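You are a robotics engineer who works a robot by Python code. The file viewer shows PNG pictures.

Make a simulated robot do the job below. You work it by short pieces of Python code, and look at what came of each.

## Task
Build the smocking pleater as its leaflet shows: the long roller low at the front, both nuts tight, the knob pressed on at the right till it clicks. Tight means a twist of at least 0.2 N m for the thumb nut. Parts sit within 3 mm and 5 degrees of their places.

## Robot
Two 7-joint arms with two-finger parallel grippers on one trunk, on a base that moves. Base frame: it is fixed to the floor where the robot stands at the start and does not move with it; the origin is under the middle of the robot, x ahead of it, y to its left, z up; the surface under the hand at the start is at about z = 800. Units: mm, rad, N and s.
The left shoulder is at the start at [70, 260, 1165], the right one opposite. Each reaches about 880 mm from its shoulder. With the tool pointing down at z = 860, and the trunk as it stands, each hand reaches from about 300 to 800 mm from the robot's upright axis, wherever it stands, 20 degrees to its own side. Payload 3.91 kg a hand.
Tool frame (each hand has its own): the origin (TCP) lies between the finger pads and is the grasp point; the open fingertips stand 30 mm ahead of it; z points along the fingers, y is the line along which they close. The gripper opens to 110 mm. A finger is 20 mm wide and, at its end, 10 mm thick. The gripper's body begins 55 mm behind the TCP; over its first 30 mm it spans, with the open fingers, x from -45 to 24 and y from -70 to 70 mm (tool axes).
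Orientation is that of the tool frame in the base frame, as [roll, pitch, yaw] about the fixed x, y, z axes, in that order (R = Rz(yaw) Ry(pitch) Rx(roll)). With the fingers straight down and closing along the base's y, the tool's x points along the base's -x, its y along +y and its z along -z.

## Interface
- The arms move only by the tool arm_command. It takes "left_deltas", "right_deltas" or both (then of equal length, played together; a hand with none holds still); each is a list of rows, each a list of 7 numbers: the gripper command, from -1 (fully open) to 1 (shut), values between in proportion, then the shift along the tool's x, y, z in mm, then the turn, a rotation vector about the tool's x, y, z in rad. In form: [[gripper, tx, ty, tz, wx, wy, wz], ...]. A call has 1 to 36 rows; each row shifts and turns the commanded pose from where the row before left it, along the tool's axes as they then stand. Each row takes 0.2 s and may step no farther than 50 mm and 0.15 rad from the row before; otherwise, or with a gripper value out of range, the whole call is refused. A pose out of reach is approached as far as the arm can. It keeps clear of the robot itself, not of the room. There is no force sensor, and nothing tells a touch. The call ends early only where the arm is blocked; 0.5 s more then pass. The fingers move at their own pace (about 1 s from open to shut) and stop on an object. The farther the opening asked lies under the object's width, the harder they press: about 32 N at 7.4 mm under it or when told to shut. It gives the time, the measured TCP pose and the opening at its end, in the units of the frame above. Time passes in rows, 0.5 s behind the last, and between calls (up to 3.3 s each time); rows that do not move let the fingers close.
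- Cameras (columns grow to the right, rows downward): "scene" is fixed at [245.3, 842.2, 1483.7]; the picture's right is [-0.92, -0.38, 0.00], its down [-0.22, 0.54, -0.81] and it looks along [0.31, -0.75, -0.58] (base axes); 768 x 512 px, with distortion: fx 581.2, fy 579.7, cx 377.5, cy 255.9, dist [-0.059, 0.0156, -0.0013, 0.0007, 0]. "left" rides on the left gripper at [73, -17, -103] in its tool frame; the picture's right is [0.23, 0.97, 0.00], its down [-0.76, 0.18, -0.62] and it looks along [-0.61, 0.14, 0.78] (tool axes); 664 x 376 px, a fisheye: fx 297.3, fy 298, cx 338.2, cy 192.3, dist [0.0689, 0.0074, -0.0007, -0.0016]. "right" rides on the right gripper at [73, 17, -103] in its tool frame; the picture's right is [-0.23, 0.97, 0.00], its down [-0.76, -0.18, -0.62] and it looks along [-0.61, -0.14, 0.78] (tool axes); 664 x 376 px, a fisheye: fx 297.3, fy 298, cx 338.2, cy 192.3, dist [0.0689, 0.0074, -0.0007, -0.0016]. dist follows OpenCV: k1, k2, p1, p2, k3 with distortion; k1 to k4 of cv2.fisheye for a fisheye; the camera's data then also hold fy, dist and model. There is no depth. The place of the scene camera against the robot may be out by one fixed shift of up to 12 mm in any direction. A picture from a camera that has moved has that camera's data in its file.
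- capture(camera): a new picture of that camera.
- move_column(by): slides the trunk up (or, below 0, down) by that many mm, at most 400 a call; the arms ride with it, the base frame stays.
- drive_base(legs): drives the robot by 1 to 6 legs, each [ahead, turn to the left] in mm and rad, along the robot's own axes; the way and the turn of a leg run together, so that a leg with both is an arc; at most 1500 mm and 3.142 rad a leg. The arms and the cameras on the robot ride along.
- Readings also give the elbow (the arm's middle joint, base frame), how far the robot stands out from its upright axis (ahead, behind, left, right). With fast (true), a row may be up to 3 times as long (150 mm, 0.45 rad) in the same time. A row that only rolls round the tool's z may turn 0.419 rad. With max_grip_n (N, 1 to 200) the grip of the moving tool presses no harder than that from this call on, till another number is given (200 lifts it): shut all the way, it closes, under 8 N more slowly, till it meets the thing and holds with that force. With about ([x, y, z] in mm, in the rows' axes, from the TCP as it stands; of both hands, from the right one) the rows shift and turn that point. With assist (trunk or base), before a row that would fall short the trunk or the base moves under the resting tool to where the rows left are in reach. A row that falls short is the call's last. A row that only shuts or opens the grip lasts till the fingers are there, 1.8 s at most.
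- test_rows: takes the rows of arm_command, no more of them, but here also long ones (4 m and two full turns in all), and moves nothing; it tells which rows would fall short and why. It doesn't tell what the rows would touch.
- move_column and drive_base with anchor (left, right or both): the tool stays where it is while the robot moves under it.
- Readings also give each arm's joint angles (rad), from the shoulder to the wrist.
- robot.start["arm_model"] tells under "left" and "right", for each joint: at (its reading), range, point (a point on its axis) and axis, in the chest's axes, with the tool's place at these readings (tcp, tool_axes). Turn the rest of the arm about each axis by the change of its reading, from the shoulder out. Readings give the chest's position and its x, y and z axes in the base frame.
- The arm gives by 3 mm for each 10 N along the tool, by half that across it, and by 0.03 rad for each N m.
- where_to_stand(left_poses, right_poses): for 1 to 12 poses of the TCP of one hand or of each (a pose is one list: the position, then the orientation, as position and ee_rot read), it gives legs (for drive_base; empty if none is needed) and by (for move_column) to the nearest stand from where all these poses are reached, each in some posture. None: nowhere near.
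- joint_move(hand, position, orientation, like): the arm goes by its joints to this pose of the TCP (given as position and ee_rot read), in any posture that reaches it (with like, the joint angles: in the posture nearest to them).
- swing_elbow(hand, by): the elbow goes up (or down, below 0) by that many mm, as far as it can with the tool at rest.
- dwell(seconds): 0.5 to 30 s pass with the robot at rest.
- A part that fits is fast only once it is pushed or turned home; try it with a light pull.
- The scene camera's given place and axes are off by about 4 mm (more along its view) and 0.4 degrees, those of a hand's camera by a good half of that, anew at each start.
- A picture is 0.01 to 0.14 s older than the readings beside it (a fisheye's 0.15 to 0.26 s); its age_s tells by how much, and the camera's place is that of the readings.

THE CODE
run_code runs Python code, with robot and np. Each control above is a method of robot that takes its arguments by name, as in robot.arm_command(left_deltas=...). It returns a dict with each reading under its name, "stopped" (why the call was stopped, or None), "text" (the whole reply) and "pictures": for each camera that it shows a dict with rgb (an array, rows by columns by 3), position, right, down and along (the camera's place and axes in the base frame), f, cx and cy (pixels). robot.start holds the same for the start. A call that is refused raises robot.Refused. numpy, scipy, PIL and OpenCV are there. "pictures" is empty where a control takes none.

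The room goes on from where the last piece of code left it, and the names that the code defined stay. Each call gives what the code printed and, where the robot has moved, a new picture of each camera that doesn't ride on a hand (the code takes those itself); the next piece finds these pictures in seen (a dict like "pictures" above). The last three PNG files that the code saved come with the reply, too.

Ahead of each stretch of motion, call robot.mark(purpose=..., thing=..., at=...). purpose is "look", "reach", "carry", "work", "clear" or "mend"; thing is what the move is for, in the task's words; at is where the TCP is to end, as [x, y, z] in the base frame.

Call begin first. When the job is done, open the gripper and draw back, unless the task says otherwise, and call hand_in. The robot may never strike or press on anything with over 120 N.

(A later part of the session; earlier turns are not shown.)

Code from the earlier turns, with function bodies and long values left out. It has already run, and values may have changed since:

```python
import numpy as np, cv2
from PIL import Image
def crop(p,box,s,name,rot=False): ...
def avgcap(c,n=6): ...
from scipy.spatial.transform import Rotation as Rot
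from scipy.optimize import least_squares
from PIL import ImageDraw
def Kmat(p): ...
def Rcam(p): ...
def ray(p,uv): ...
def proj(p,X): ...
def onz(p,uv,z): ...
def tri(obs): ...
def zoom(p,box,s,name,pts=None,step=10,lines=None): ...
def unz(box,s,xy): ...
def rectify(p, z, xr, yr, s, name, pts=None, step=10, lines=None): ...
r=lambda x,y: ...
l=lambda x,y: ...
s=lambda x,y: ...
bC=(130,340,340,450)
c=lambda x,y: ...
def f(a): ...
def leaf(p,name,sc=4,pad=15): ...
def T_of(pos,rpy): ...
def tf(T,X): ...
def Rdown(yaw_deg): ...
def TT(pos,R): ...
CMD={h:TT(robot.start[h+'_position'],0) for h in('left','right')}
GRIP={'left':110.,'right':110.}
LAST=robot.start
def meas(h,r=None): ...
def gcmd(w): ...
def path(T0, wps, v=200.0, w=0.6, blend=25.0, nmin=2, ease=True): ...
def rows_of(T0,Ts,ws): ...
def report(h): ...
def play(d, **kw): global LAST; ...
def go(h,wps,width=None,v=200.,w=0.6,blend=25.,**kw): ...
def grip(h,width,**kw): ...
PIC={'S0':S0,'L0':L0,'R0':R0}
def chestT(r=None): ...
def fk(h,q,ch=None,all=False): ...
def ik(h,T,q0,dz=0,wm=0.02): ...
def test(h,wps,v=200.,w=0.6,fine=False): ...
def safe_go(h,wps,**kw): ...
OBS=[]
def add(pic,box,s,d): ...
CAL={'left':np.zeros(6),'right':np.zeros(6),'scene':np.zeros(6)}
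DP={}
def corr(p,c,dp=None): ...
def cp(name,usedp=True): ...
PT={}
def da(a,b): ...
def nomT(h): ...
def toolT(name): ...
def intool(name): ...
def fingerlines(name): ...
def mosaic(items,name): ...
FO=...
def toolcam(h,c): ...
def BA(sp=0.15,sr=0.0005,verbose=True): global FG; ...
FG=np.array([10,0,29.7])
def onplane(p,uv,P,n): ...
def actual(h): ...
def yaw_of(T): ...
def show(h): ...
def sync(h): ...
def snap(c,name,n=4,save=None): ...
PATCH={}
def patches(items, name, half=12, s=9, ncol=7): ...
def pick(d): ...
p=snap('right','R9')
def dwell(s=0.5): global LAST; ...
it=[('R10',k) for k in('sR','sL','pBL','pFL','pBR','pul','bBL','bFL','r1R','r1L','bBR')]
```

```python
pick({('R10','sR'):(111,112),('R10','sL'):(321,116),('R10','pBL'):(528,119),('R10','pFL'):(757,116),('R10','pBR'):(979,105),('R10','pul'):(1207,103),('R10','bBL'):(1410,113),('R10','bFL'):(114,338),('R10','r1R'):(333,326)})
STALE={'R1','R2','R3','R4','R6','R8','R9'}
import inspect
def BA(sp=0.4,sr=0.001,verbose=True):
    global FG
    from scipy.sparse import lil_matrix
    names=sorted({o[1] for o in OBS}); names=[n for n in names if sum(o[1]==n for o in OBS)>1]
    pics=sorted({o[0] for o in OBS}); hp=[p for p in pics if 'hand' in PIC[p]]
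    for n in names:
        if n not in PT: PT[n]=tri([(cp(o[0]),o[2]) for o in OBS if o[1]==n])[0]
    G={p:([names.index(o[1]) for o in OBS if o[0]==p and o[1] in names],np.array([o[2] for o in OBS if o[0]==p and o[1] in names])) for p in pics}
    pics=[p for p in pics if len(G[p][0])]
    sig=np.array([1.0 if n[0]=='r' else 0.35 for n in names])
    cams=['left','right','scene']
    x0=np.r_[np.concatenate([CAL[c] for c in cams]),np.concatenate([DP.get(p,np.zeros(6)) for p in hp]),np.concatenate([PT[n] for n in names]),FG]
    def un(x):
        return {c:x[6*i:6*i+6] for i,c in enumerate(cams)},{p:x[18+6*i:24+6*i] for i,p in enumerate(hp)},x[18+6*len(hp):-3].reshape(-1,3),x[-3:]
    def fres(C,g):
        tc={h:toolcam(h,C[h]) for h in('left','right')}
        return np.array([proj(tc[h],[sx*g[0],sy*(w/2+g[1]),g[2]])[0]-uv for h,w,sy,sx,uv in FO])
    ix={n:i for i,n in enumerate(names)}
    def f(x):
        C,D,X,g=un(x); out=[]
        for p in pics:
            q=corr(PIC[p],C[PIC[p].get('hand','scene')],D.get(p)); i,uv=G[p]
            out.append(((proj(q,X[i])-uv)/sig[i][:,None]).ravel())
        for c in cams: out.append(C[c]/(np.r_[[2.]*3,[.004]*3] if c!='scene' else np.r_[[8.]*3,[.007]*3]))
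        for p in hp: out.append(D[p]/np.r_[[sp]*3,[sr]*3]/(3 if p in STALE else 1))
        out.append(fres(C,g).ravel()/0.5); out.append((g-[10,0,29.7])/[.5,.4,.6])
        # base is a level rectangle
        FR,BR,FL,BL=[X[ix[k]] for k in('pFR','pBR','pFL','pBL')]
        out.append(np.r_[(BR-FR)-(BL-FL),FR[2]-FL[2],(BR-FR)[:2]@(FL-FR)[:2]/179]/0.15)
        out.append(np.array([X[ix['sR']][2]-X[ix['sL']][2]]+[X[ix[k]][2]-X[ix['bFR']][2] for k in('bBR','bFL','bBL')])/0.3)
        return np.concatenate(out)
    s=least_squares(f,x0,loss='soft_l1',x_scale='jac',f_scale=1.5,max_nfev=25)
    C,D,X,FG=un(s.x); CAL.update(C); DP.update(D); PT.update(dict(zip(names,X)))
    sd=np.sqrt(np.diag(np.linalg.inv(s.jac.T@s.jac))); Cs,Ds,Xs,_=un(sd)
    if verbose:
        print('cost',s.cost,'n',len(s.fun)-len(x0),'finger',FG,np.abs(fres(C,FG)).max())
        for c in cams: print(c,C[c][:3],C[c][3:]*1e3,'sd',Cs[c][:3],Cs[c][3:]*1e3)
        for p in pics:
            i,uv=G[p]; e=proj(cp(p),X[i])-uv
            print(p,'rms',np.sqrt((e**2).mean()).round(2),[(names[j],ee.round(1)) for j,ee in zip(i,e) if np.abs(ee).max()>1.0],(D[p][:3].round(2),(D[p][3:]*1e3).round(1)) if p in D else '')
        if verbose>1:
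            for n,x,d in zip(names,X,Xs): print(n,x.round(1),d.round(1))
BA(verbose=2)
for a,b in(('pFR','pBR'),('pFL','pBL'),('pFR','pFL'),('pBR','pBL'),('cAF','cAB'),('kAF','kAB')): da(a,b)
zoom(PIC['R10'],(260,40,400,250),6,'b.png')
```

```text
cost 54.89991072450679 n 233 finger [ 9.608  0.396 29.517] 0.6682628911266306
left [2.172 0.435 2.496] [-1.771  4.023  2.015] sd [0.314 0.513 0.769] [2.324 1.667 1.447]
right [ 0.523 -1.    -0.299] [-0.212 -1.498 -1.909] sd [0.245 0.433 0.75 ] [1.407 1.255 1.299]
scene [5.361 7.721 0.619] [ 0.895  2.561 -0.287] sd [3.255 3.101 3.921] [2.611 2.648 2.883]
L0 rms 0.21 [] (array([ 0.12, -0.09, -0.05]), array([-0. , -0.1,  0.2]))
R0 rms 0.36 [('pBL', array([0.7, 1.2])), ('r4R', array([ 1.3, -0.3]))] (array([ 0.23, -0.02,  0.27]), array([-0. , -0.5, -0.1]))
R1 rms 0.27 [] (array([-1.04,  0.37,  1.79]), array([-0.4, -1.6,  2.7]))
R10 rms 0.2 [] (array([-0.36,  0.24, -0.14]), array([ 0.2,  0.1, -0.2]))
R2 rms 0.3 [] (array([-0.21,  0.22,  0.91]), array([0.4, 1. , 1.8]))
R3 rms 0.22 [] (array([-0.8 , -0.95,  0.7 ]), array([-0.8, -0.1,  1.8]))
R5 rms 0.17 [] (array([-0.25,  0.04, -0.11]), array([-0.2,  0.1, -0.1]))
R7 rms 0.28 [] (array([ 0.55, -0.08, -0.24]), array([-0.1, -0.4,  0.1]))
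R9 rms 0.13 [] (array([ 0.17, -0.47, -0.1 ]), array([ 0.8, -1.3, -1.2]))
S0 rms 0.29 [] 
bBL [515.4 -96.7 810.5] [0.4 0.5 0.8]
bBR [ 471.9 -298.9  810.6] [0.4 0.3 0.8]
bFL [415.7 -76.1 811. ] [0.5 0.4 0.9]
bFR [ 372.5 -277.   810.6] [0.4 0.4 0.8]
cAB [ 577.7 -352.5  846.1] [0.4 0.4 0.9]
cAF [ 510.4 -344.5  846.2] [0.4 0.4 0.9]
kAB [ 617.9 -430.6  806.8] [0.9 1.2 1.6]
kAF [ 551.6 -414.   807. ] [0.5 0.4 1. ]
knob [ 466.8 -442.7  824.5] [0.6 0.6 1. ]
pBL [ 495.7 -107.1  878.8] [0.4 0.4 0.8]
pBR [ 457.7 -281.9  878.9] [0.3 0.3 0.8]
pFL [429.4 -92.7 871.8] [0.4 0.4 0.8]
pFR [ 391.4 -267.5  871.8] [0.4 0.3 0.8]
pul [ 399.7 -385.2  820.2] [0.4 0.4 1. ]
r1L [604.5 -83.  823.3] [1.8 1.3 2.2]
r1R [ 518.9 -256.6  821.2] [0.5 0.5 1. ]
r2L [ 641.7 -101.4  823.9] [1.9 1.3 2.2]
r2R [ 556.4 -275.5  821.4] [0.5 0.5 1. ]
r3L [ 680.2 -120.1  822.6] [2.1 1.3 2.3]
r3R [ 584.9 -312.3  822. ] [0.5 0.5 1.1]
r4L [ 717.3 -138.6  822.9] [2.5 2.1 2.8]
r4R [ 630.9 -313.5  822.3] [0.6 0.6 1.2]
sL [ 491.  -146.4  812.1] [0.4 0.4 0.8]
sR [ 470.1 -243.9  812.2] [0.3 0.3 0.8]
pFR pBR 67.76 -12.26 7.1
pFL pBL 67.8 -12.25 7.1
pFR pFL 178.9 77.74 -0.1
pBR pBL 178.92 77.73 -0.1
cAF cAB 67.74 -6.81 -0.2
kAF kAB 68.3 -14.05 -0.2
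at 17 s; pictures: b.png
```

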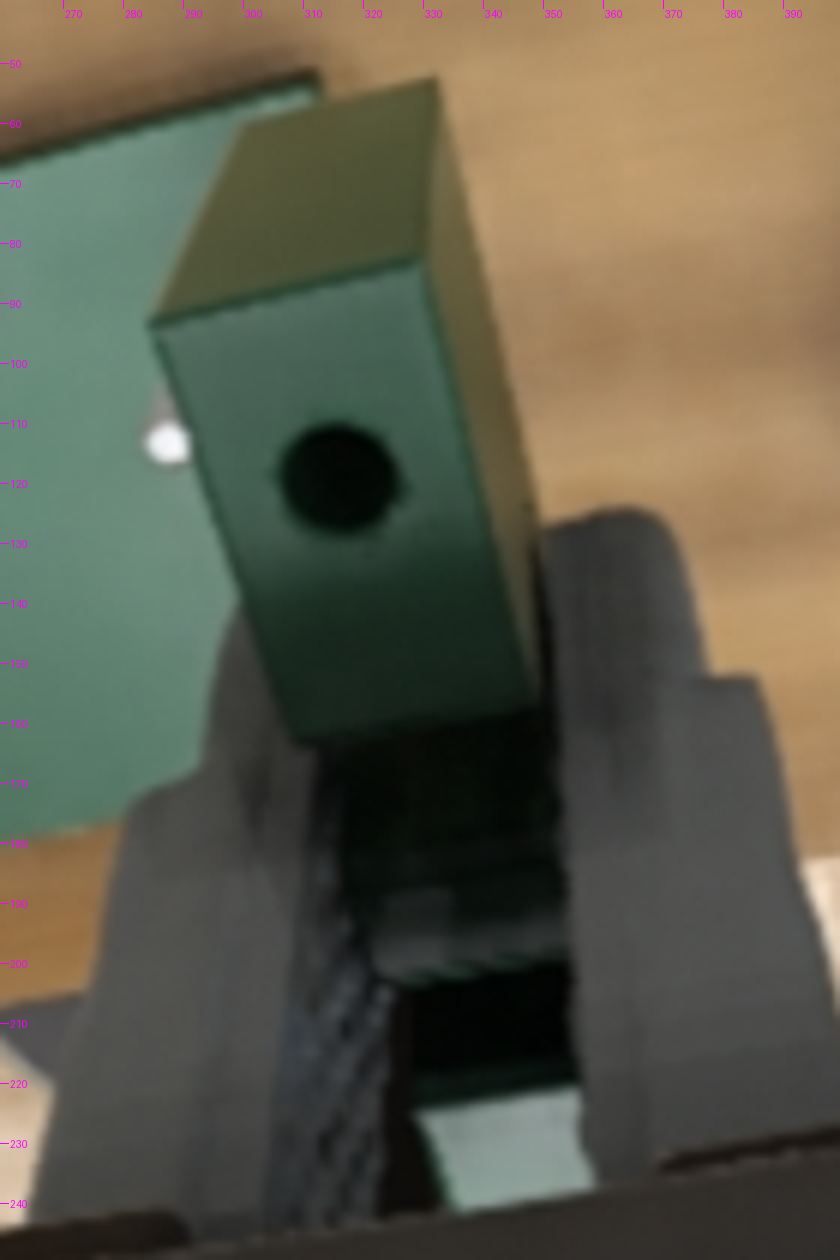

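```python
def truetool(name):
    p=PIC[name]; T=toolT(name); d=DP.get(name,np.zeros(6))
    R=Rot.from_rotvec(d[3:]).as_matrix(); c=p['position']
    return TT(c+d[:3]+R@(T[:3,3]-c),R@T[:3,:3])
T7=truetool('R7'); print(T7)
zt=T7[2,3]-846.2
q=intool('R10'); u=lambda *a:[unz((260,40),6,x) for x in a]
print('hole',onz(q,u((339,478)),zt)); print('top',onz(q,u((146,323),(425,256),(296,745),(414,1110)),zt)); print('bot',onz(q,u((243,124),(438,76)),zt+46.2))
print('hole dia',onz(q,u((279,480),(399,476),(339,423),(341,534)),zt))
print(truetool('R10'),CMD['right'])
print(PIC['R7']['M'],PIC['R7']['C'])
```

```text
[[   0.996   -0.091    0.001  467.618]
 [  -0.091   -0.996   -0.001 -343.616]
 [   0.001    0.001   -1.     839.056]
 [   0.       0.       0.       1.   ]]
hole [33.15   0.103 -7.144]
top [[ 45.009  -7.89   -7.144]
 [ 44.979   8.161  -7.144]
 [ 15.894  -7.518  -7.144]
 [-17.351  -8.174  -7.144]]
bot [[45.079 -7.724 39.056]
 [45.101  8.004 39.056]]
hole dia [[33.86  -3.335 -7.144]
 [32.46   3.529 -7.144]
 [36.489  1.013 -7.144]
 [29.615 -0.741 -7.144]]
[[   0.978   -0.207    0.005  439.397]
 [  -0.207   -0.978   -0.002 -306.024]
 [   0.005    0.001   -1.     937.891]
 [   0.       0.       0.       1.   ]] [[   0.977   -0.211    0.     440.   ]
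 [  -0.211   -0.977   -0.    -305.   ]
 [   0.       0.      -1.     936.   ]
 [   0.       0.       0.       1.   ]]
[[   0.996   -0.093    0.001  466.7  ]
 [  -0.093   -0.996   -0.001 -344.   ]
 [   0.001    0.001   -1.     838.   ]
 [   0.       0.       0.       1.   ]] [[   0.995   -0.096    0.     467.3  ]
 [  -0.096   -0.995   -0.    -344.7  ]
 [   0.       0.      -1.     837.   ]
 [   0.       0.       0.       1.   ]]
at 17 s; pictures: none, as the robot has not moved
```

```python
def go(h,wps,width=None,v=200.,w=0.6,blend=25.,settle=0,**kw):
    Ts=path(CMD[h],wps,v,w,blend); Ts=Ts+[Ts[-1]]*settle
    return play({h:(Ts,GRIP[h] if width is None else width)},**kw)
def basef():
    global B0,BU,BV,BYAW
    FR,BR,FL,BL=[PT[k] for k in('pFR','pBR','pFL','pBL')]
    B0=(FR+BR+FL+BL)/4; B0[2]=0; BV=(FL+BL-FR-BR); BV[2]=0; BV/=np.linalg.norm(BV); BU=np.cross(BV,[0,0,1.]); BYAW=np.degrees(np.arctan2(BU[1],BU[0]))
basef(); print(B0,BU,BV,BYAW)
def Bp(u,v,z): return B0+u*BU+v*BV+np.array([0,0,z])
def toB(X): X=np.array(X)-B0; return np.stack([X@BU,X@BV,X[...,2]],-1)
CMD['right']=TT(CMD['right'][:3,3]+[-0.3,-0.3,1.8],Rot.from_rotvec([-.001,-.002,.004]).as_matrix()@CMD['right'][:3,:3])
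safe_go('right',[TT(Bp(0.75,-89.45,923),BYAW-180)],v=80,settle=2)
show('right'); snap('right','R11',save='b.png'); snap('left','L4')
patches([('R11',k) for k in('sR','sL','pBL','pFL','pul','bBL','bFL','bBR','r1R')],'a.png')
zoom(PIC['L4'],(0,0,160,170),7,'c.png')
```

```text
[ 443.567 -187.28     0.   ] [ 0.977 -0.212  0.   ] [0.212 0.977 0.   ] -12.268364963253768
TEST every row is in reach
right t 18.4 pos [ 422.4 -275.1  921.5] err [-2.9 -0.3 -1.5] rot [ 0.004 -0.001 -0.004] w 15.8 q [1.958, 0.719, -2.056, 2.244, -1.216, 0.089, 0.119] stop None
right actual [ 422.92 -273.56  922.4 ] yaw 167.49 err [-2.37  1.28 -0.6 ] [ 4.2 -2.1 -4.1]
at 18 s; pictures: scene, b.png, a.png, c.png
```

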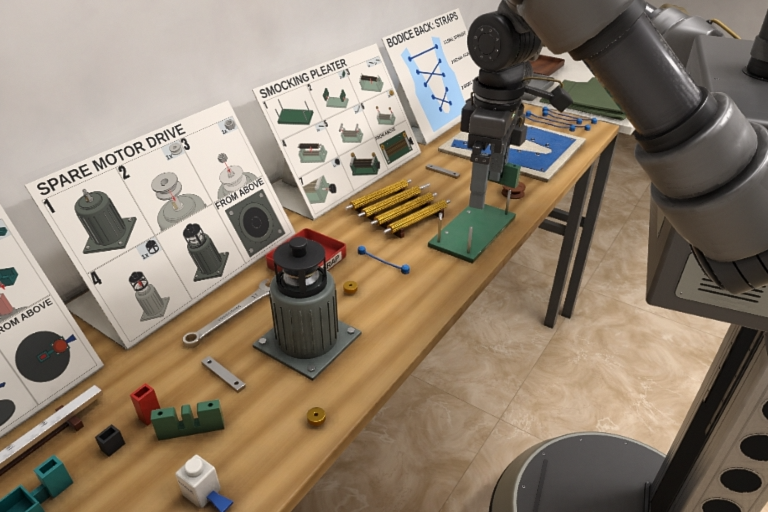

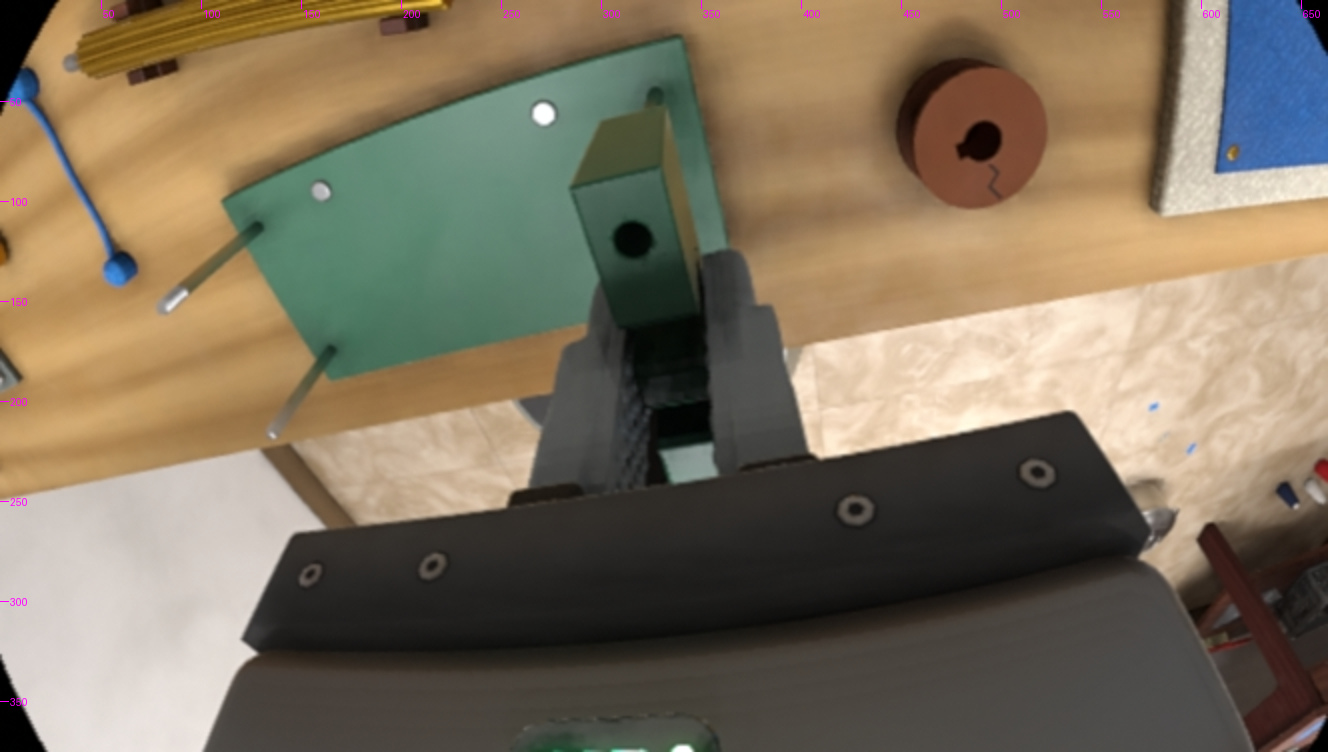

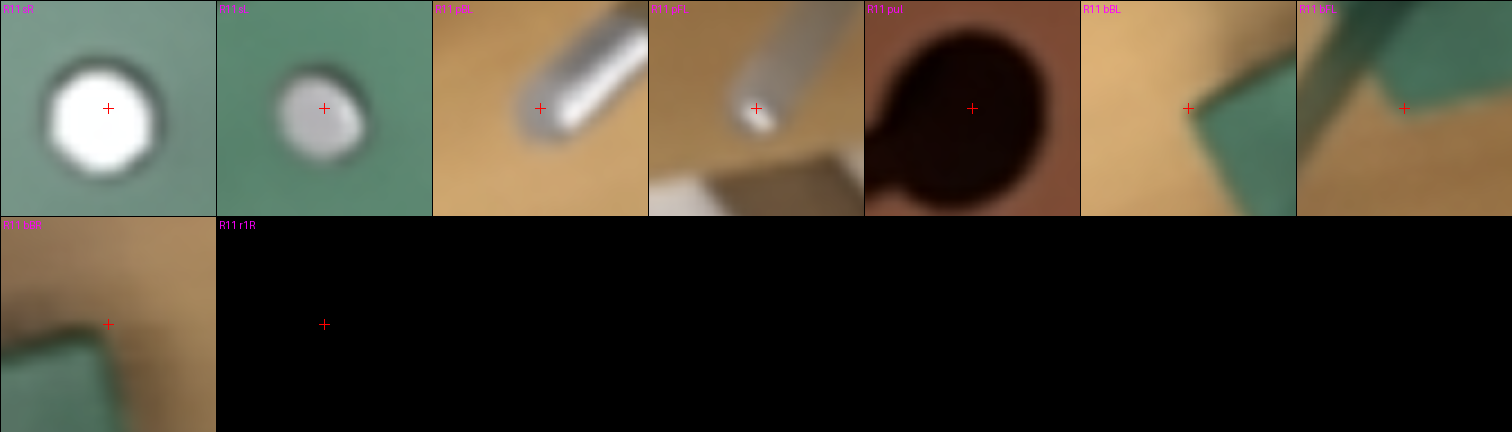

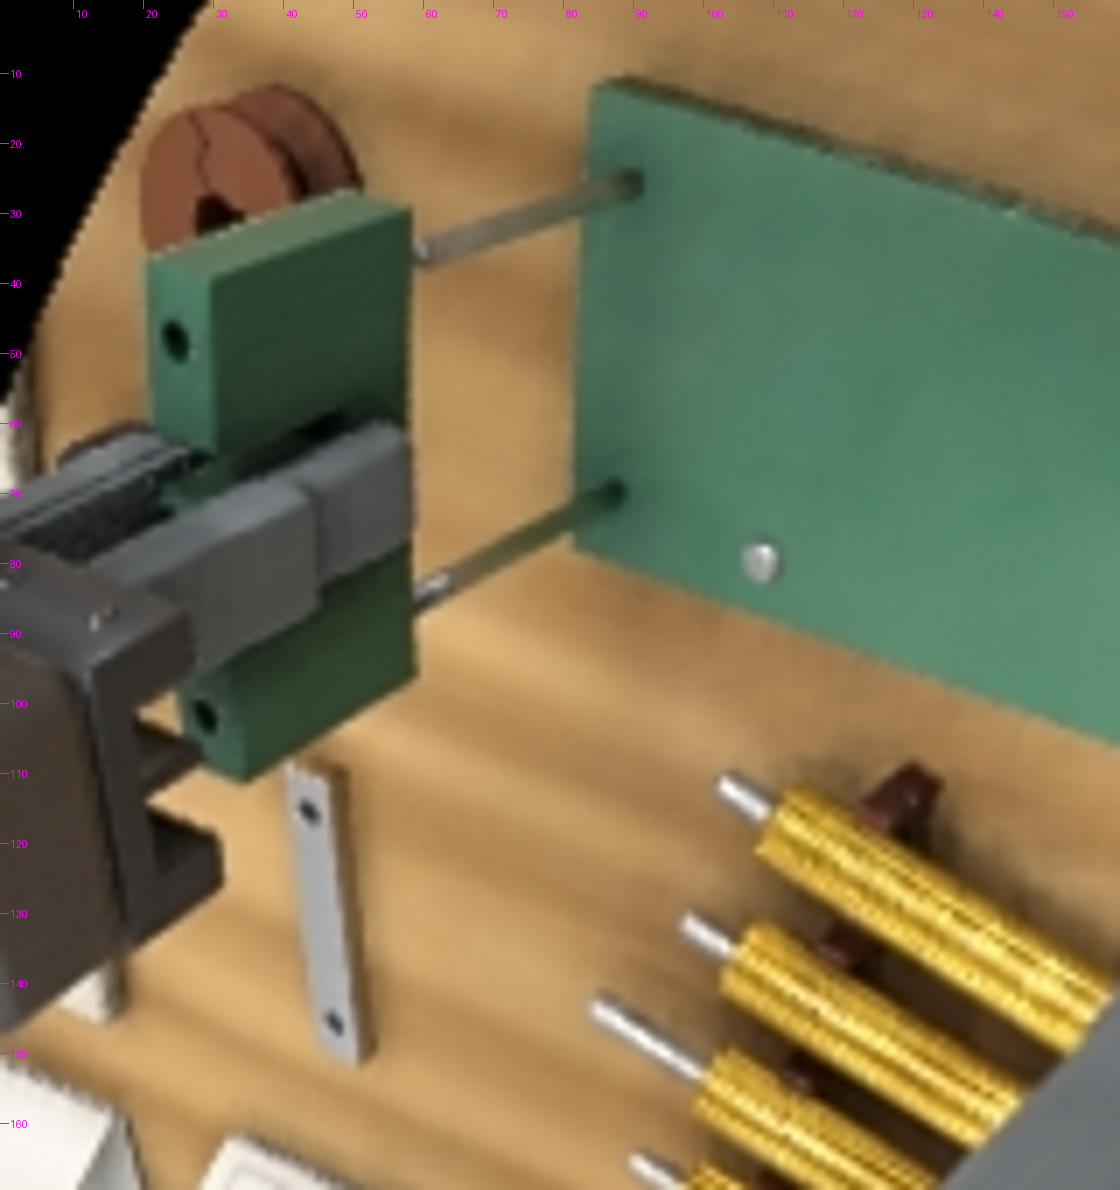

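```python
pick({('R11','sR'):(102,121),('R11','sL'):(320,118),('R11','pBL'):(537,121),('R11','pFL'):(755,117),('R11','pul'):(963,119),('R11','bBL'):(1187,120),('R11','bFL'):(1400,121),('R11','bBR'):(103,338)})
def localize(pic,sp=0.5,sr=0.0015):
    o=[x for x in OBS if x[0]==pic and x[1] in PT]; X=np.array([PT[x[1]] for x in o]); uv=np.array([x[2] for x in o])
    p=PIC[pic]; c=CAL[p['hand']]
    f=lambda d:np.r_[((proj(corr(p,c,d),X)-uv)/0.35).ravel(),d/np.r_[[sp]*3,[sr]*3]]
    s=least_squares(f,np.zeros(6),x_scale='jac',loss='soft_l1',f_scale=1.5); DP[pic]=s.x
    print(pic,'dp',s.x[:3].round(2),(s.x[3:]*1e3).round(1),'rms',(np.sqrt((s.fun[:-6]**2).mean())*.35).round(2)); return truetool(pic)
T=localize('R11')
hb=np.array([[33.15,0.1,39.1],[33.15-67.8,0.0,39.1]])
print(toB(tf(T,hb)),toB([PT['pBR'],PT['pFR']]))
print('FK',fk('right',LAST['right_joint angles'])[:3,3],'vis',T[:3,3],'M',meas('right')[:3,3],'cam',toolT('R11')[:3,3])
LOG=[('R5',[1.751,0.7,-2.122,1.627,-1.122,0.112,-0.539]),('R7',[1.761,0.826,-2.107,1.955,-1.157,-0.024,-0.391]),('R10',[2.012,0.784,-2.08,2.18,-1.243,0.141,-0.021]),('R11',LAST['right_joint angles'])]
for n,q in LOG:
    F=fk('right',q); V=truetool(n)
    print(n,'FK-vis',(F[:3,3]-V[:3,3]).round(1),(Rot.from_matrix(F[:3,:3]@V[:3,:3].T).as_rotvec()*1e3).round(1),'M-vis',(PIC[n]['M'][:3,3]-V[:3,3]).round(1),(Rot.from_matrix(PIC[n]['M'][:3,:3]@V[:3,:3].T).as_rotvec()*1e3).round(1))
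def jac(h,q):
    T,P,A=fk(h,q,all=True); return np.array([np.r_[np.cross(a,T[:3,3]-p),a] for p,a in zip(P,A)]).T
J=jac('right',LAST['right_joint angles']); print(J.round(2))
Wt=np.diag([1,1,1,300,300,300.])
for d in np.eye(3): print(d,np.linalg.pinv(Wt@J)@(Wt@np.r_[d,0,0,0])*1e3)
print(LAST['text'])
```

```text
R11 dp [ 0.48 -0.5  -0.07] [-1.6 -0.9  0. ] rms 0.16
[[ 32.106 -89.346 883.194]
 [-35.693 -88.968 883.035]] [[ 33.882 -89.451 878.906]
 [-33.882 -89.459 871.822]]
FK [ 422.686 -276.215  922.258] vis [ 423.496 -274.235  922.216] M [ 422.4 -275.1  921.5] cam [ 422.925 -273.562  922.399]
R5 FK-vis [ 0.1 -1.9  2. ] [ 1.4 -1.   0.7] M-vis [-0.9 -1.9 -0. ] [1.1 0.3 3.6]
R7 FK-vis [-1.6 -1.5  1.2] [1.2 2.  0.5] M-vis [-0.9 -0.4 -1.1] [ 0.5  0.2 -1.8]
R10 FK-vis [-0.8 -1.2  0.2] [ 0.4 -0.9 -0.6] M-vis [ 0.4 -1.  -2. ] [ 1.5  0.5 -0.9]
R11 FK-vis [-0.8 -2.   0. ] [ 0.8  1.8 -0.9] M-vis [-1.1 -0.9 -0.7] [1.9 2.  0.2]
[[ 243.15  -14.31  164.5  -320.02   26.69 -189.05   -0.03]
 [  -0.07 -234.99  269.61   45.67  265.49   19.01   -0.02]
 [ 352.89   -5.87  221.7   -34.03    0.89   -0.21   -0.  ]
 [   0.      0.38    0.7    -0.05    0.99    0.1     0.  ]
 [  -1.      0.     -0.66    0.35   -0.1     0.99    0.  ]
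 [  -0.     -0.93    0.28    0.94    0.09    0.     -1.  ]]
[1. 0. 0.] [-0.341 -0.743 -0.09  -3.996  0.047  1.022 -3.067]
[0. 1. 0.] [-0.536 -2.745  0.808  0.19   0.487 -0.032  2.992]
[0. 0. 1.] [ 2.38   0.244  0.826  0.587 -0.911  2.638  0.484]
time_s: 18.4
left_position: [379.4, 76.1, 1086.0]
left_ee_rot: [3.14, -0.001, -3.14]
left_gripper_width: 110.1
left_joint angles: [2.393, 0.208, -1.904, 2.171, -0.974, 0.578, -2.705]
left_elbow: [337.1, 308.5, 1435.3]
right_position: [422.4, -275.1, 921.5]
right_ee_rot: [-3.137, 0.0, -0.218]
right_gripper_width: 15.8
right_joint angles: [1.958, 0.719, -2.056, 2.244, -1.216, 0.089, 0.119]
right_elbow: [354.9, -490.6, 1264.7]
right joints allow a turn about the tool's z of: [2.793, -3.142]
trunk travel left (down, up): [-675.0, 265.0]
robot x, y, heading: [-0.5, 0.3, 0.002]
stands out: [518.0, 284.0, 385.0, 566.0]
chest position: [-0.0, -0.7, 1165.4]
chest axes: [[1.0, 0.0, -0.0003], [0.0, 1.0, 0.0003], [0.0003, -0.0003, 1.0]]
at 18 s; pictures: none, as the robot has not moved
```

```python
def nudge(h,du=0,dv=0,dz=0,dyaw=0,v=30,settle=2,**kw):
    T=CMD[h].copy(); T[:3,3]+=du*BU+dv*BV+[0,0,dz]; T[:3,:3]=Rot.from_euler('z',dyaw,degrees=True).as_matrix()@T[:3,:3]
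    return go(h,[T],v=v,settle=settle,**kw)
def track(new,old,feats,half=9,srch=6):
    # carry observations from a similar picture by template matching
    g0=cv2.cvtColor(PIC[old]['rgb'],cv2.COLOR_RGB2GRAY).astype(np.float32); g1=cv2.cvtColor(PIC[new]['rgb'],cv2.COLOR_RGB2GRAY).astype(np.float32)
    for k in feats:
        o=[x for x in OBS if x[0]==old and x[1]==k]
        if not o: continue
        uv0=o[0][2]; uv1=uv0+proj(cp(new),PT[k])[0]-proj(cp(old,False),PT[k])[0]
        S=5
        def pat(g,uv,hf): 
            n=2*hf*S+1; M=np.array([[1/S,0,uv[0]-hf],[0,1/S,uv[1]-hf]])
            return cv2.warpAffine(g,M,(n,n),flags=cv2.INTER_CUBIC|cv2.WARP_INVERSE_MAP,borderMode=cv2.BORDER_REPLICATE)
        m=cv2.matchTemplate(pat(g1,uv1,half+srch),pat(g0,uv0,half),cv2.TM_CCOEFF_NORMED)
        _,mx,_,loc=cv2.minMaxLoc(m)
        if mx>0.85:
            OBS[:]=[x for x in OBS if not(x[0]==new and x[1]==k)]
            OBS.append((new,k,uv1+np.array(loc)/S-srch))
        else: print('lost',k,mx)
nudge('right',1.9,-0.3,-2.5)
show('right'); snap('right','R12')
track('R12','R11',['sR','sL','pBL','pFL','pul','bBL','bFL','bBR'])
T=localize('R12'); print(toB(tf(T,hb)))
```

```text
right t 19.3 pos [ 426.  -276.8  920.1] err [-1.1 -1.3 -0.4] rot [ 0.003 -0.003 -0.004] w 15.8 q [1.953, 0.719, -2.058, 2.236, -1.215, 0.086, 0.11] stop None
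right actual [ 425.25 -274.38  919.57] yaw 167.42 err [-1.83  1.17 -0.93] [ 4.2 -0.9 -5.4]
R12 dp [ 0.5  -0.7   0.56] [-0.9 -0.7  0.5] rms 0.35
[[ 34.508 -89.813 880.987]
 [-33.29  -89.38  880.93 ]]
at 19 s; pictures: scene
```

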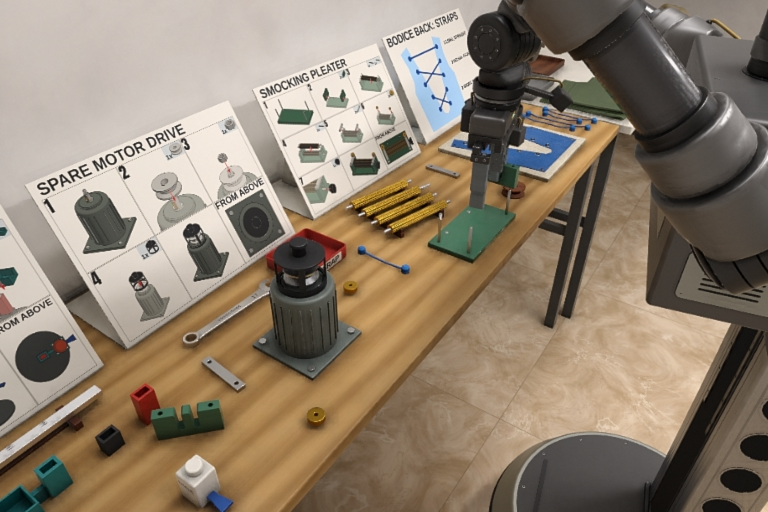

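```python
def inhand_shift(a,b,box):
    x0,y0,x1,y1=box
    g=lambda n:cv2.cvtColor(PIC[n]['rgb'],cv2.COLOR_RGB2GRAY).astype(np.float32)
    A=cv2.resize(g(a)[y0:y1,x0:x1],None,fx=4,fy=4,interpolation=cv2.INTER_CUBIC); B=cv2.resize(g(b)[y0-10:y1+10,x0-10:x1+10],None,fx=4,fy=4,interpolation=cv2.INTER_CUBIC)
    _,mx,_,loc=cv2.minMaxLoc(cv2.matchTemplate(B,A,cv2.TM_CCOEFF_NORMED)); d=np.array(loc)/4-10
    print('in-hand shift px',d,round(mx,2)); return d
nudge('right',-0.4,0.2,-6,v=15,settle=1)
A=show('right'); snap('right','R13'); d=inhand_shift('R12','R13',(300,104,332,134))
if np.abs(d).max()<1 and A[2,3]-CMD['right'][2,3]<0.8:
    nudge('right',0,0,-8,v=15,settle=1)
    A=show('right'); snap('right','R14'); d=inhand_shift('R12','R14',(300,104,332,134))
snap('left','L5'); zoom(PIC['L5'],(0,0,160,170),6,'c.png')
```

```text
right t 20.6 pos [ 424.4 -275.3  914.2] err [-2.3 -0.  -0.3] rot [ 0.004 -0.001 -0.004] w 15.8 q [1.941, 0.716, -2.059, 2.232, -1.211, 0.073, 0.108] stop None
right actual [ 425.44 -275.18  913.75] yaw 167.49 err [-1.3   0.08 -0.75] [ 4.  -1.2 -4.2]
in-hand shift px [0. 0.] 1.0
right t 22.1 pos [ 425.6 -274.7  907.7] err [-1.1  0.6  1.2] rot [ 0.    -0.002 -0.002] w 15.8 q [1.936, 0.705, -2.091, 2.227, -1.185, 0.052, 0.106] stop None
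right actual [ 425.14 -274.12  907.7 ] yaw 167.51 err [-1.6   1.14  1.2 ] [ 0.8 -0.3 -3.9]
in-hand shift px [0. 0.] 1.0
at 22 s; pictures: scene, c.png
```

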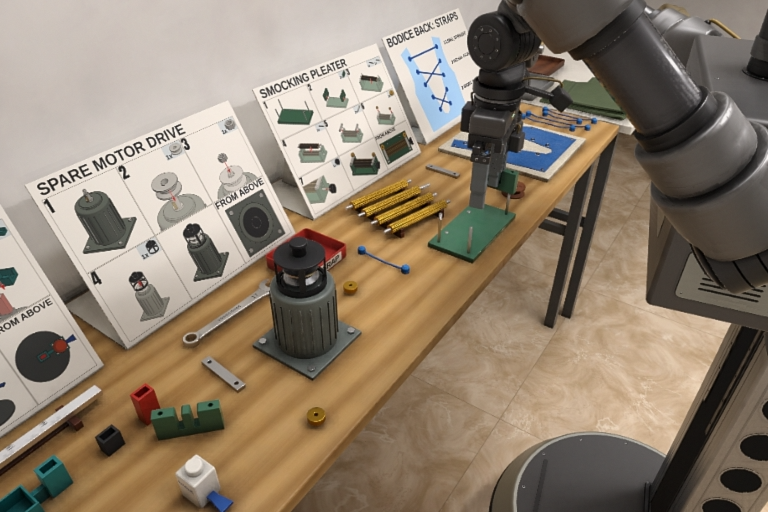

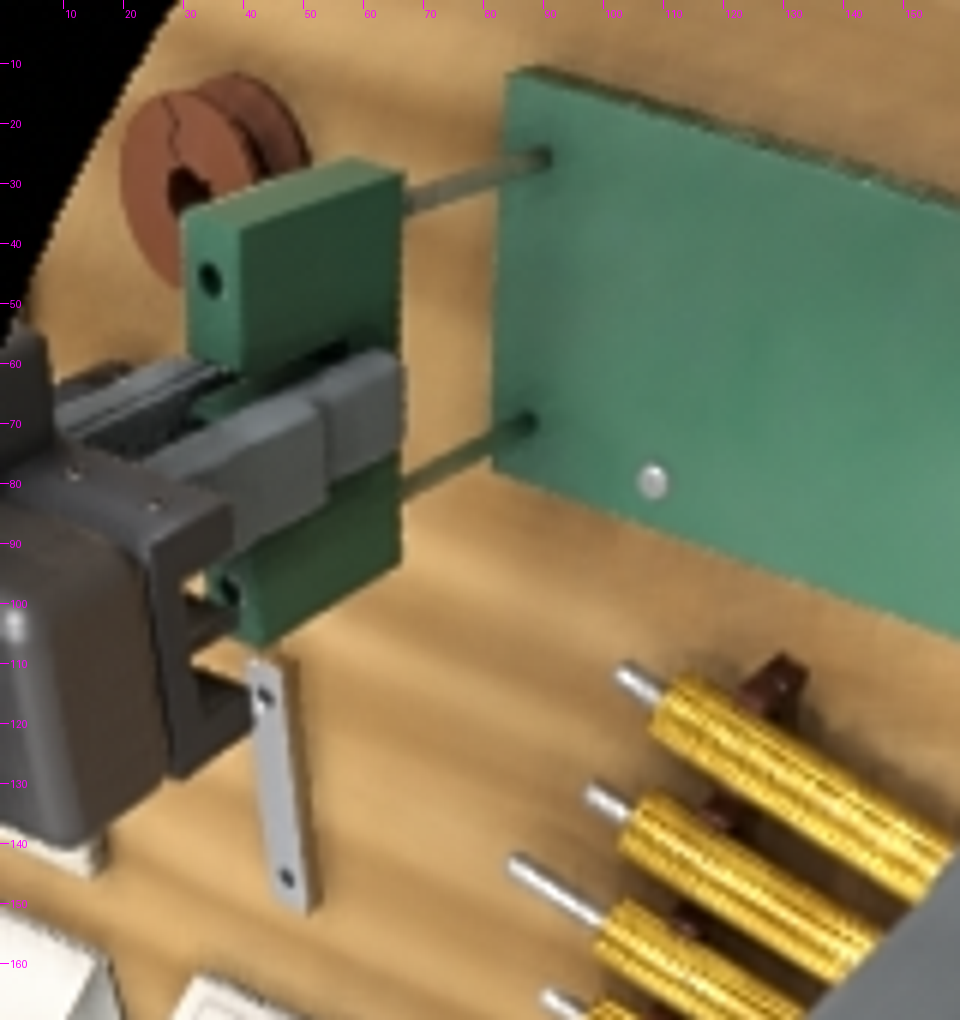

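```python
nudge('right',0,0,-20,v=35,settle=0)
A=show('right'); snap('right','R15'); d=inhand_shift('R12','R15',(300,104,332,134))
if np.abs(d).max()<1.5 and A[2,3]-CMD['right'][2,3]<3:
    nudge('right',0,0,848-CMD['right'][2,3],v=45,settle=1)
    A=show('right'); snap('right','R16',save='a.png'); d=inhand_shift('R12','R16',(300,104,332,134))
snap('left','L5'); zoom(PIC['L5'],(0,0,160,170),6,'c.png')
```

```text
right t 23.4 pos [ 425.1 -276.4  885.3] err [-1.6 -1.1 -1.2] rot [ 0.    -0.001 -0.002] w 15.8 q [1.881, 0.702, -2.101, 2.208, -1.169, 0.002, 0.089] stop None
right actual [ 426.12 -273.67  885.81] yaw 167.66 err [-0.62  1.59 -0.69] [ 2.1 -0.9 -1.3]
in-hand shift px [-0.25  0.25] 0.98
right t 25.1 pos [ 425.4 -276.1  850.1] err [-1.3 -0.8  2.1] rot [-0.002 -0.001  0.   ] w 15.8 q [1.791, 0.689, -2.119, 2.162, -1.14, -0.077, 0.052] stop None
right actual [ 426.48 -273.87  851.64] yaw 167.66 err [-0.26  1.39  3.64] [-0.8 -0.6 -1.3]
in-hand shift px [10. -5.] 0.52
at 25 s; pictures: scene, a.png, c.png
```

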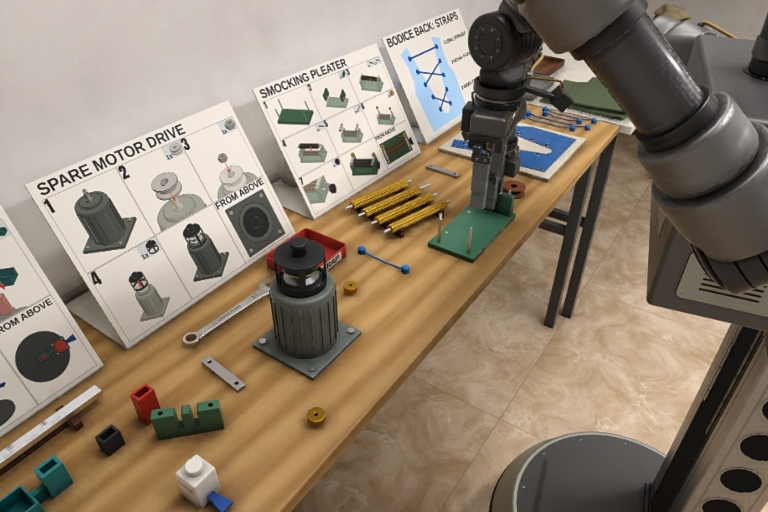

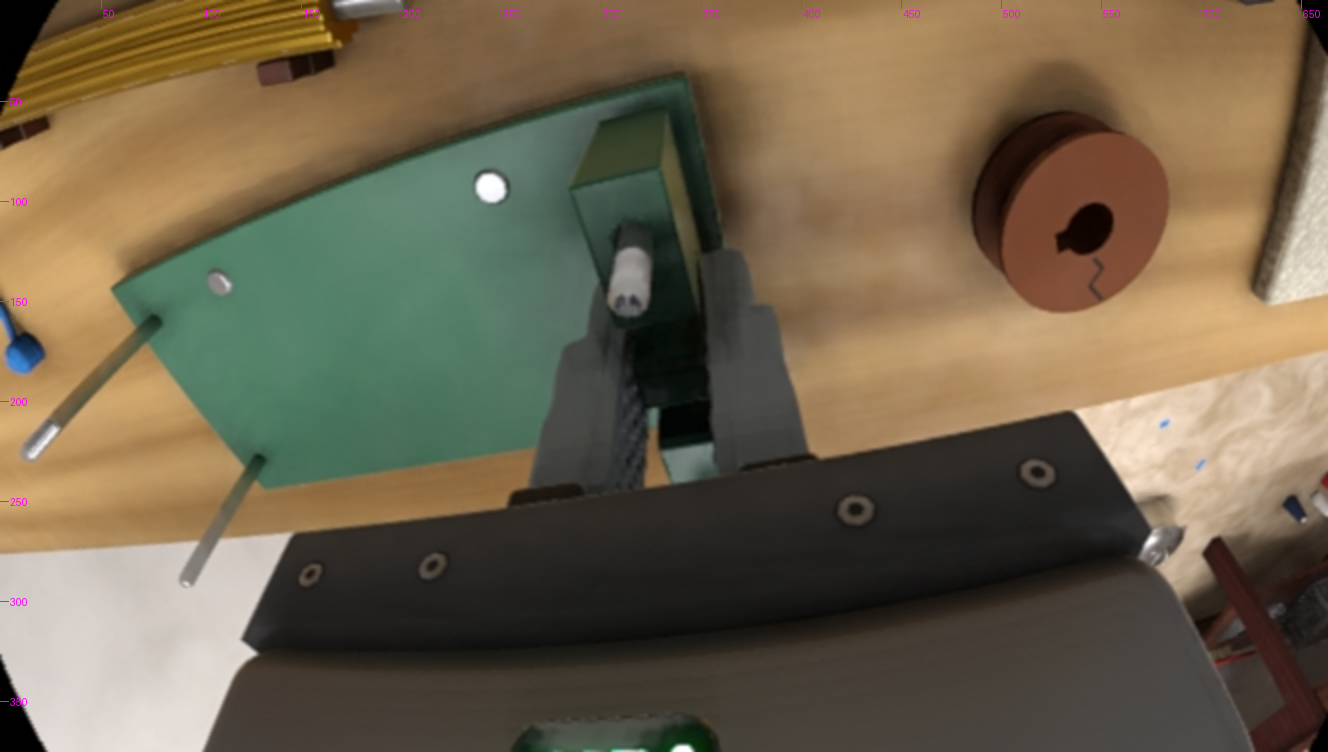

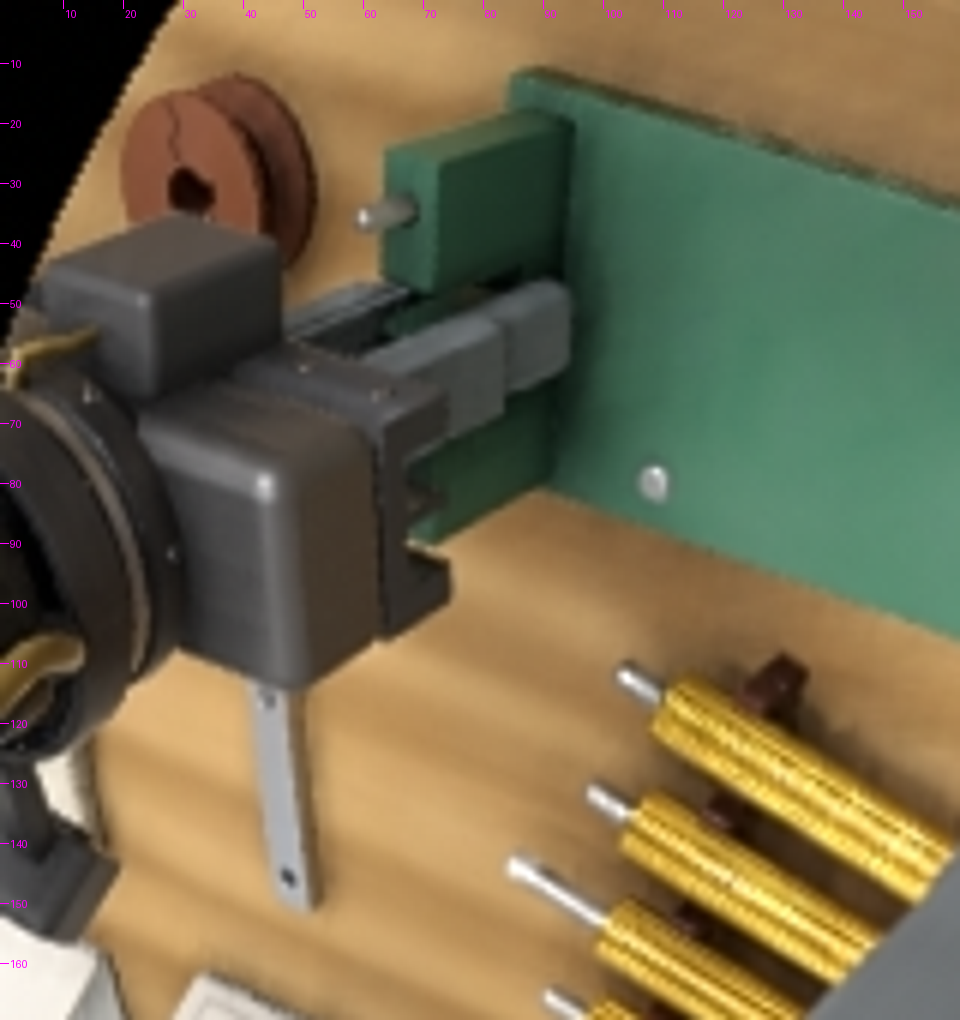

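```python
S=cp('S0')
cB=onz(S,[unz(bC,7,(212,514)),unz(bC,7,(563,454))],846); print('cheekB',cB,cB.mean(0),np.linalg.norm(cB[0]-cB[1]),np.degrees(np.arctan2(*(cB[0]-cB[1])[[1,0]])))
kB=onz(S,[unz(bC,7,(556,152)),unz(bC,7,(745,300))],806.5); print('keepB',kB,kB.mean(0),np.linalg.norm(kB[0]-kB[1]),np.degrees(np.arctan2(*(kB[0]-kB[1])[[1,0]])))
print('red top',onz(S,unz(bC,7,(85,362)),850),'red bottom corner',onz(S,unz(bC,7,(122,598)),800))
print('black',onz(S,(108.5,455),800),'white',onz(S,(200,506),800))
ms=onz(S,[(262,341),(311,368),(351,330)],808); mc=(ms[0]+ms[2])/2; print('motor',ms,mc)
for z in(940,960,980,1000): print(z,onz(S,(298,243),z))
print('nuts',tri([(S,unz(bC,7,(1302,521))),(cp('L0'),(491,184.5))]),tri([(S,(350.3,285.5)),(cp('L0'),(314,189.5))]))
def Rt(yaw,tilt=0): return Rdown(yaw)@Rot.from_euler('y',tilt,degrees=True).as_matrix()
ql=np.array(LAST['left_joint angles'])
for pos,yaw in((list(cB.mean(0)[:2])+[839],216),(list(cB.mean(0)[:2])+[930],216),(list(kB.mean(0)[:2])+[832],162),(Bp(0,89.45,850),167.7),(Bp(0,89.45,925),167.7)):
    for tilt in(0,10,15,20,25):
        qq=ql.copy(); qq[6]=-2.7+np.radians(yaw)
        q,e,m,el=ik('left',TT(pos,Rt(yaw,tilt)),qq); print(np.round(pos),tilt,Rt(yaw,tilt)[:,2].round(2),q,round(e,2),round(m,2),el.round())
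```

```text
cheekB [[706.125 486.061 846.   ]
 [651.672 446.405 846.   ]] [678.899 466.233 846.   ] 67.362952103729 36.0641453046474
keepB [[730.641 349.318 806.5  ]
 [666.156 370.164 806.5  ]] [698.398 359.741 806.5  ] 67.77116814516661 -17.914298736763282
red top [752.055 467.544 850.   ] red bottom corner [743.136 484.881 800.   ]
black [757.959 546.799 800.   ] white [596.785 559.392 800.   ]
motor [[675.974 278.071 808.   ]
 [573.651 300.395 808.   ]
 [552.006 197.578 808.   ]] [613.99  237.825 808.   ]
940 [656.336 169.523 940.   ]
960 [640.788 194.634 960.   ]
980 [625.24  219.746 980.   ]
1000 [ 609.692  244.857 1000.   ]
nuts (array([523.009, 381.479, 812.946]), [array([0.4, 0.4]), array([-0.2,  0.4])]) (array([601.501,  92.617, 811.463]), [array([-0.2, -0.2]), array([ 0.1, -0.3])])
[679. 466. 839.] 0 [ 0.  0. -1.] [ 1.545  0.328 -2.566  0.378 -1.002  0.881 -0.6  ] 2.66 0.0 [ 431.  365. 1131.]
[679. 466. 839.] 10 [ 0.14  0.1  -0.98] [ 1.57   0.523 -2.014  0.7   -1.157  0.2   -0.684] 0.0 0.31 [ 410.  424. 1153.]
[679. 466. 839.] 15 [ 0.21  0.15 -0.97] [ 1.57   0.599 -1.944  0.877 -1.125  0.021 -0.61 ] 0.0 0.34 [ 397.  449. 1155.]
[679. 466. 839.] 20 [ 0.28  0.2  -0.94] [ 1.556  0.653 -1.891  1.007 -1.1   -0.133 -0.56 ] 0.0 0.37 [ 386.  466. 1152.]
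[679. 466. 839.] 25 [ 0.34  0.25 -0.91] [ 1.534  0.695 -1.843  1.11  -1.077 -0.276 -0.527] 0.0 0.39 [ 377.  479. 1147.]
[679. 466. 930.] 0 [ 0.  0. -1.] [ 1.72   0.339 -2.566  0.448 -1.186  0.896 -0.715] 3.49 0.0 [ 430.  369. 1195.]
[679. 466. 930.] 10 [ 0.14  0.1  -0.98] [ 1.782  0.533 -2.162  0.815 -1.224  0.32  -0.617] 0.0 0.24 [ 403.  430. 1221.]
[679. 466. 930.] 15 [ 0.21  0.15 -0.97] [ 1.792  0.602 -2.097  0.975 -1.196  0.151 -0.537] 0.0 0.27 [ 390.  451. 1223.]
[679. 466. 930.] 20 [ 0.28  0.2  -0.94] [ 1.791  0.653 -2.051  1.099 -1.176  0.002 -0.476] 0.0 0.29 [ 381.  467. 1222.]
[679. 466. 930.] 25 [ 0.34  0.25 -0.91] [ 1.783  0.693 -2.014  1.202 -1.16  -0.136 -0.428] 0.0 0.31 [ 373.  479. 1218.]
[698. 360. 832.] 0 [ 0.  0. -1.] [ 1.546  0.171 -2.544  0.412 -1.008  0.848 -1.373] 0.01 0.02 [ 443.  307. 1132.]
[698. 360. 832.] 10 [ 0.17 -0.05 -0.98] [ 1.552  0.439 -1.95   0.771 -1.103  0.248 -1.466] 0.0 0.36 [ 422.  394. 1148.]
[698. 360. 832.] 15 [ 0.25 -0.08 -0.97] [ 1.531  0.538 -1.849  0.93  -1.047  0.117 -1.433] 0.0 0.42 [ 408.  427. 1144.]
[698. 360. 832.] 20 [ 0.33 -0.11 -0.94] [ 1.492  0.618 -1.759  1.051 -0.991  0.011 -1.427] 0.0 0.48 [ 392.  454. 1135.]
[698. 360. 832.] 25 [ 0.4  -0.13 -0.91] [ 1.442  0.687 -1.675  1.151 -0.929 -0.079 -1.438] 0.0 0.54 [ 377.  475. 1123.]
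[ 463. -100.  850.] 0 [ 0.  0. -1.] [ 1.683 -0.299 -1.95   1.347 -1.19   0.195 -0.123] 0.0 0.1 [ 420.  120. 1195.]
[ 463. -100.  850.] 10 [ 0.17 -0.04 -0.98] [ 1.681 -0.274 -1.929  1.499 -1.19  -0.04  -0.006] 0.0 0.13 [ 423.  129. 1195.]
[ 463. -100.  850.] 15 [ 0.25 -0.06 -0.97] [ 1.679 -0.272 -1.93   1.563 -1.197 -0.153  0.052] 0.0 0.13 [ 424.  130. 1194.]
[ 463. -100.  850.] 20 [ 0.33 -0.07 -0.94] [ 1.676 -0.276 -1.937  1.62  -1.21  -0.264  0.112] 0.0 0.13 [ 423.  128. 1193.]
[ 463. -100.  850.] 25 [ 0.41 -0.09 -0.91] [ 1.672 -0.287 -1.951  1.668 -1.228 -0.371  0.175] 0.0 0.11 [ 422.  125. 1191.]
[ 463. -100.  925.] 0 [ 0.  0. -1.] [ 1.878 -0.287 -1.935  1.426 -1.161  0.356 -0.054] 0.0 0.11 [ 409.  125. 1263.]
[ 463. -100.  925.] 10 [ 0.17 -0.04 -0.98] [ 1.885 -0.264 -1.906  1.576 -1.161  0.128  0.065] 0.0 0.14 [ 411.  132. 1268.]
[ 463. -100.  925.] 15 [ 0.25 -0.06 -0.97] [ 1.889 -0.263 -1.903  1.641 -1.167  0.019  0.124] 0.0 0.14 [ 411.  133. 1269.]
[ 463. -100.  925.] 20 [ 0.33 -0.07 -0.94] [ 1.892 -0.269 -1.905  1.701 -1.179 -0.088  0.185] 0.0 0.13 [ 410.  131. 1270.]
[ 463. -100.  925.] 25 [ 0.41 -0.09 -0.91] [ 1.894 -0.281 -1.914  1.754 -1.197 -0.193  0.25 ] 0.0 0.12 [ 408.  126. 1270.]
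at 25 s; pictures: none, as the robot has not moved
```

```python
robot.mark(purpose='clear',thing='right side cheek',at=[426,-275,930])
grip('right',30)
CMD['left']=TT(CMD['left'][:3,3]+[-.5,0,.5],Rot.from_rotvec([-.001,.001,.001]).as_matrix()@CMD['left'][:3,:3])
wr=[TT(CMD['right'][:3,3]+[0,0,95],CMD['right'][:3,:3]),TT([560,-285,990],-150)]
wl=[TT([480,230,1086],Rt(80,4)),TT([610,410,1030],Rt(165,11))]
ok=all('every row is in reach' in test(h,w)['text'] for h,w in(('right',wr),('left',wl)))
if ok:
    robot.mark(purpose='reach',thing='left side cheek',at=[679,466,839])
    Tr=path(CMD['right'],wr,v=140,w=0.6,blend=30); Tl=path(CMD['left'],wl,v=200,w=0.72,blend=60)
    Tl+= [Tl[-1]]*2
    play({'right':(Tr,30),'left':(Tl,42)})
    show('right');show('left')
    snap('right','R17',save='a.png'); snap('left','L6',save='b.png')
```

```text
right t 26.0 pos [ 425.7 -275.   848.2] err [-1.   0.3  0.2] rot [-0.002 -0.001  0.   ] w 29.7 q [1.784, 0.688, -2.119, 2.159, -1.136, -0.082, 0.052] stop None
TEST every row is in reach
TEST every row is in reach
right t 31.1 pos [ 558.6 -284.9  989.6] err [-1.4  0.1 -0.4] rot [ 0.007 -0.003 -0.001] w 29.7 q [2.063, 0.548, -2.14, 1.658, -1.232, 0.387, -1.035] stop None
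left t 31.1 pos [ 610.5  411.9 1031.8] err [0.5 1.9 1.8] rot [0.001 0.002 0.003] w 41.5 q [2.135, 0.735, -2.204, 1.431, -1.21, 0.365, -1.152] stop None
right actual [ 560.19 -283.86  989.16] yaw -150.15 err [ 0.19  1.14 -0.84] [ 4.2 -3.5 -2.6]
left actual [ 610.6   409.52 1031.2 ] yaw 165.32 err [ 0.6  -0.48  1.2 ] [-0.2  2.5  5.5]
at 31 s; pictures: scene, a.png, b.png
```

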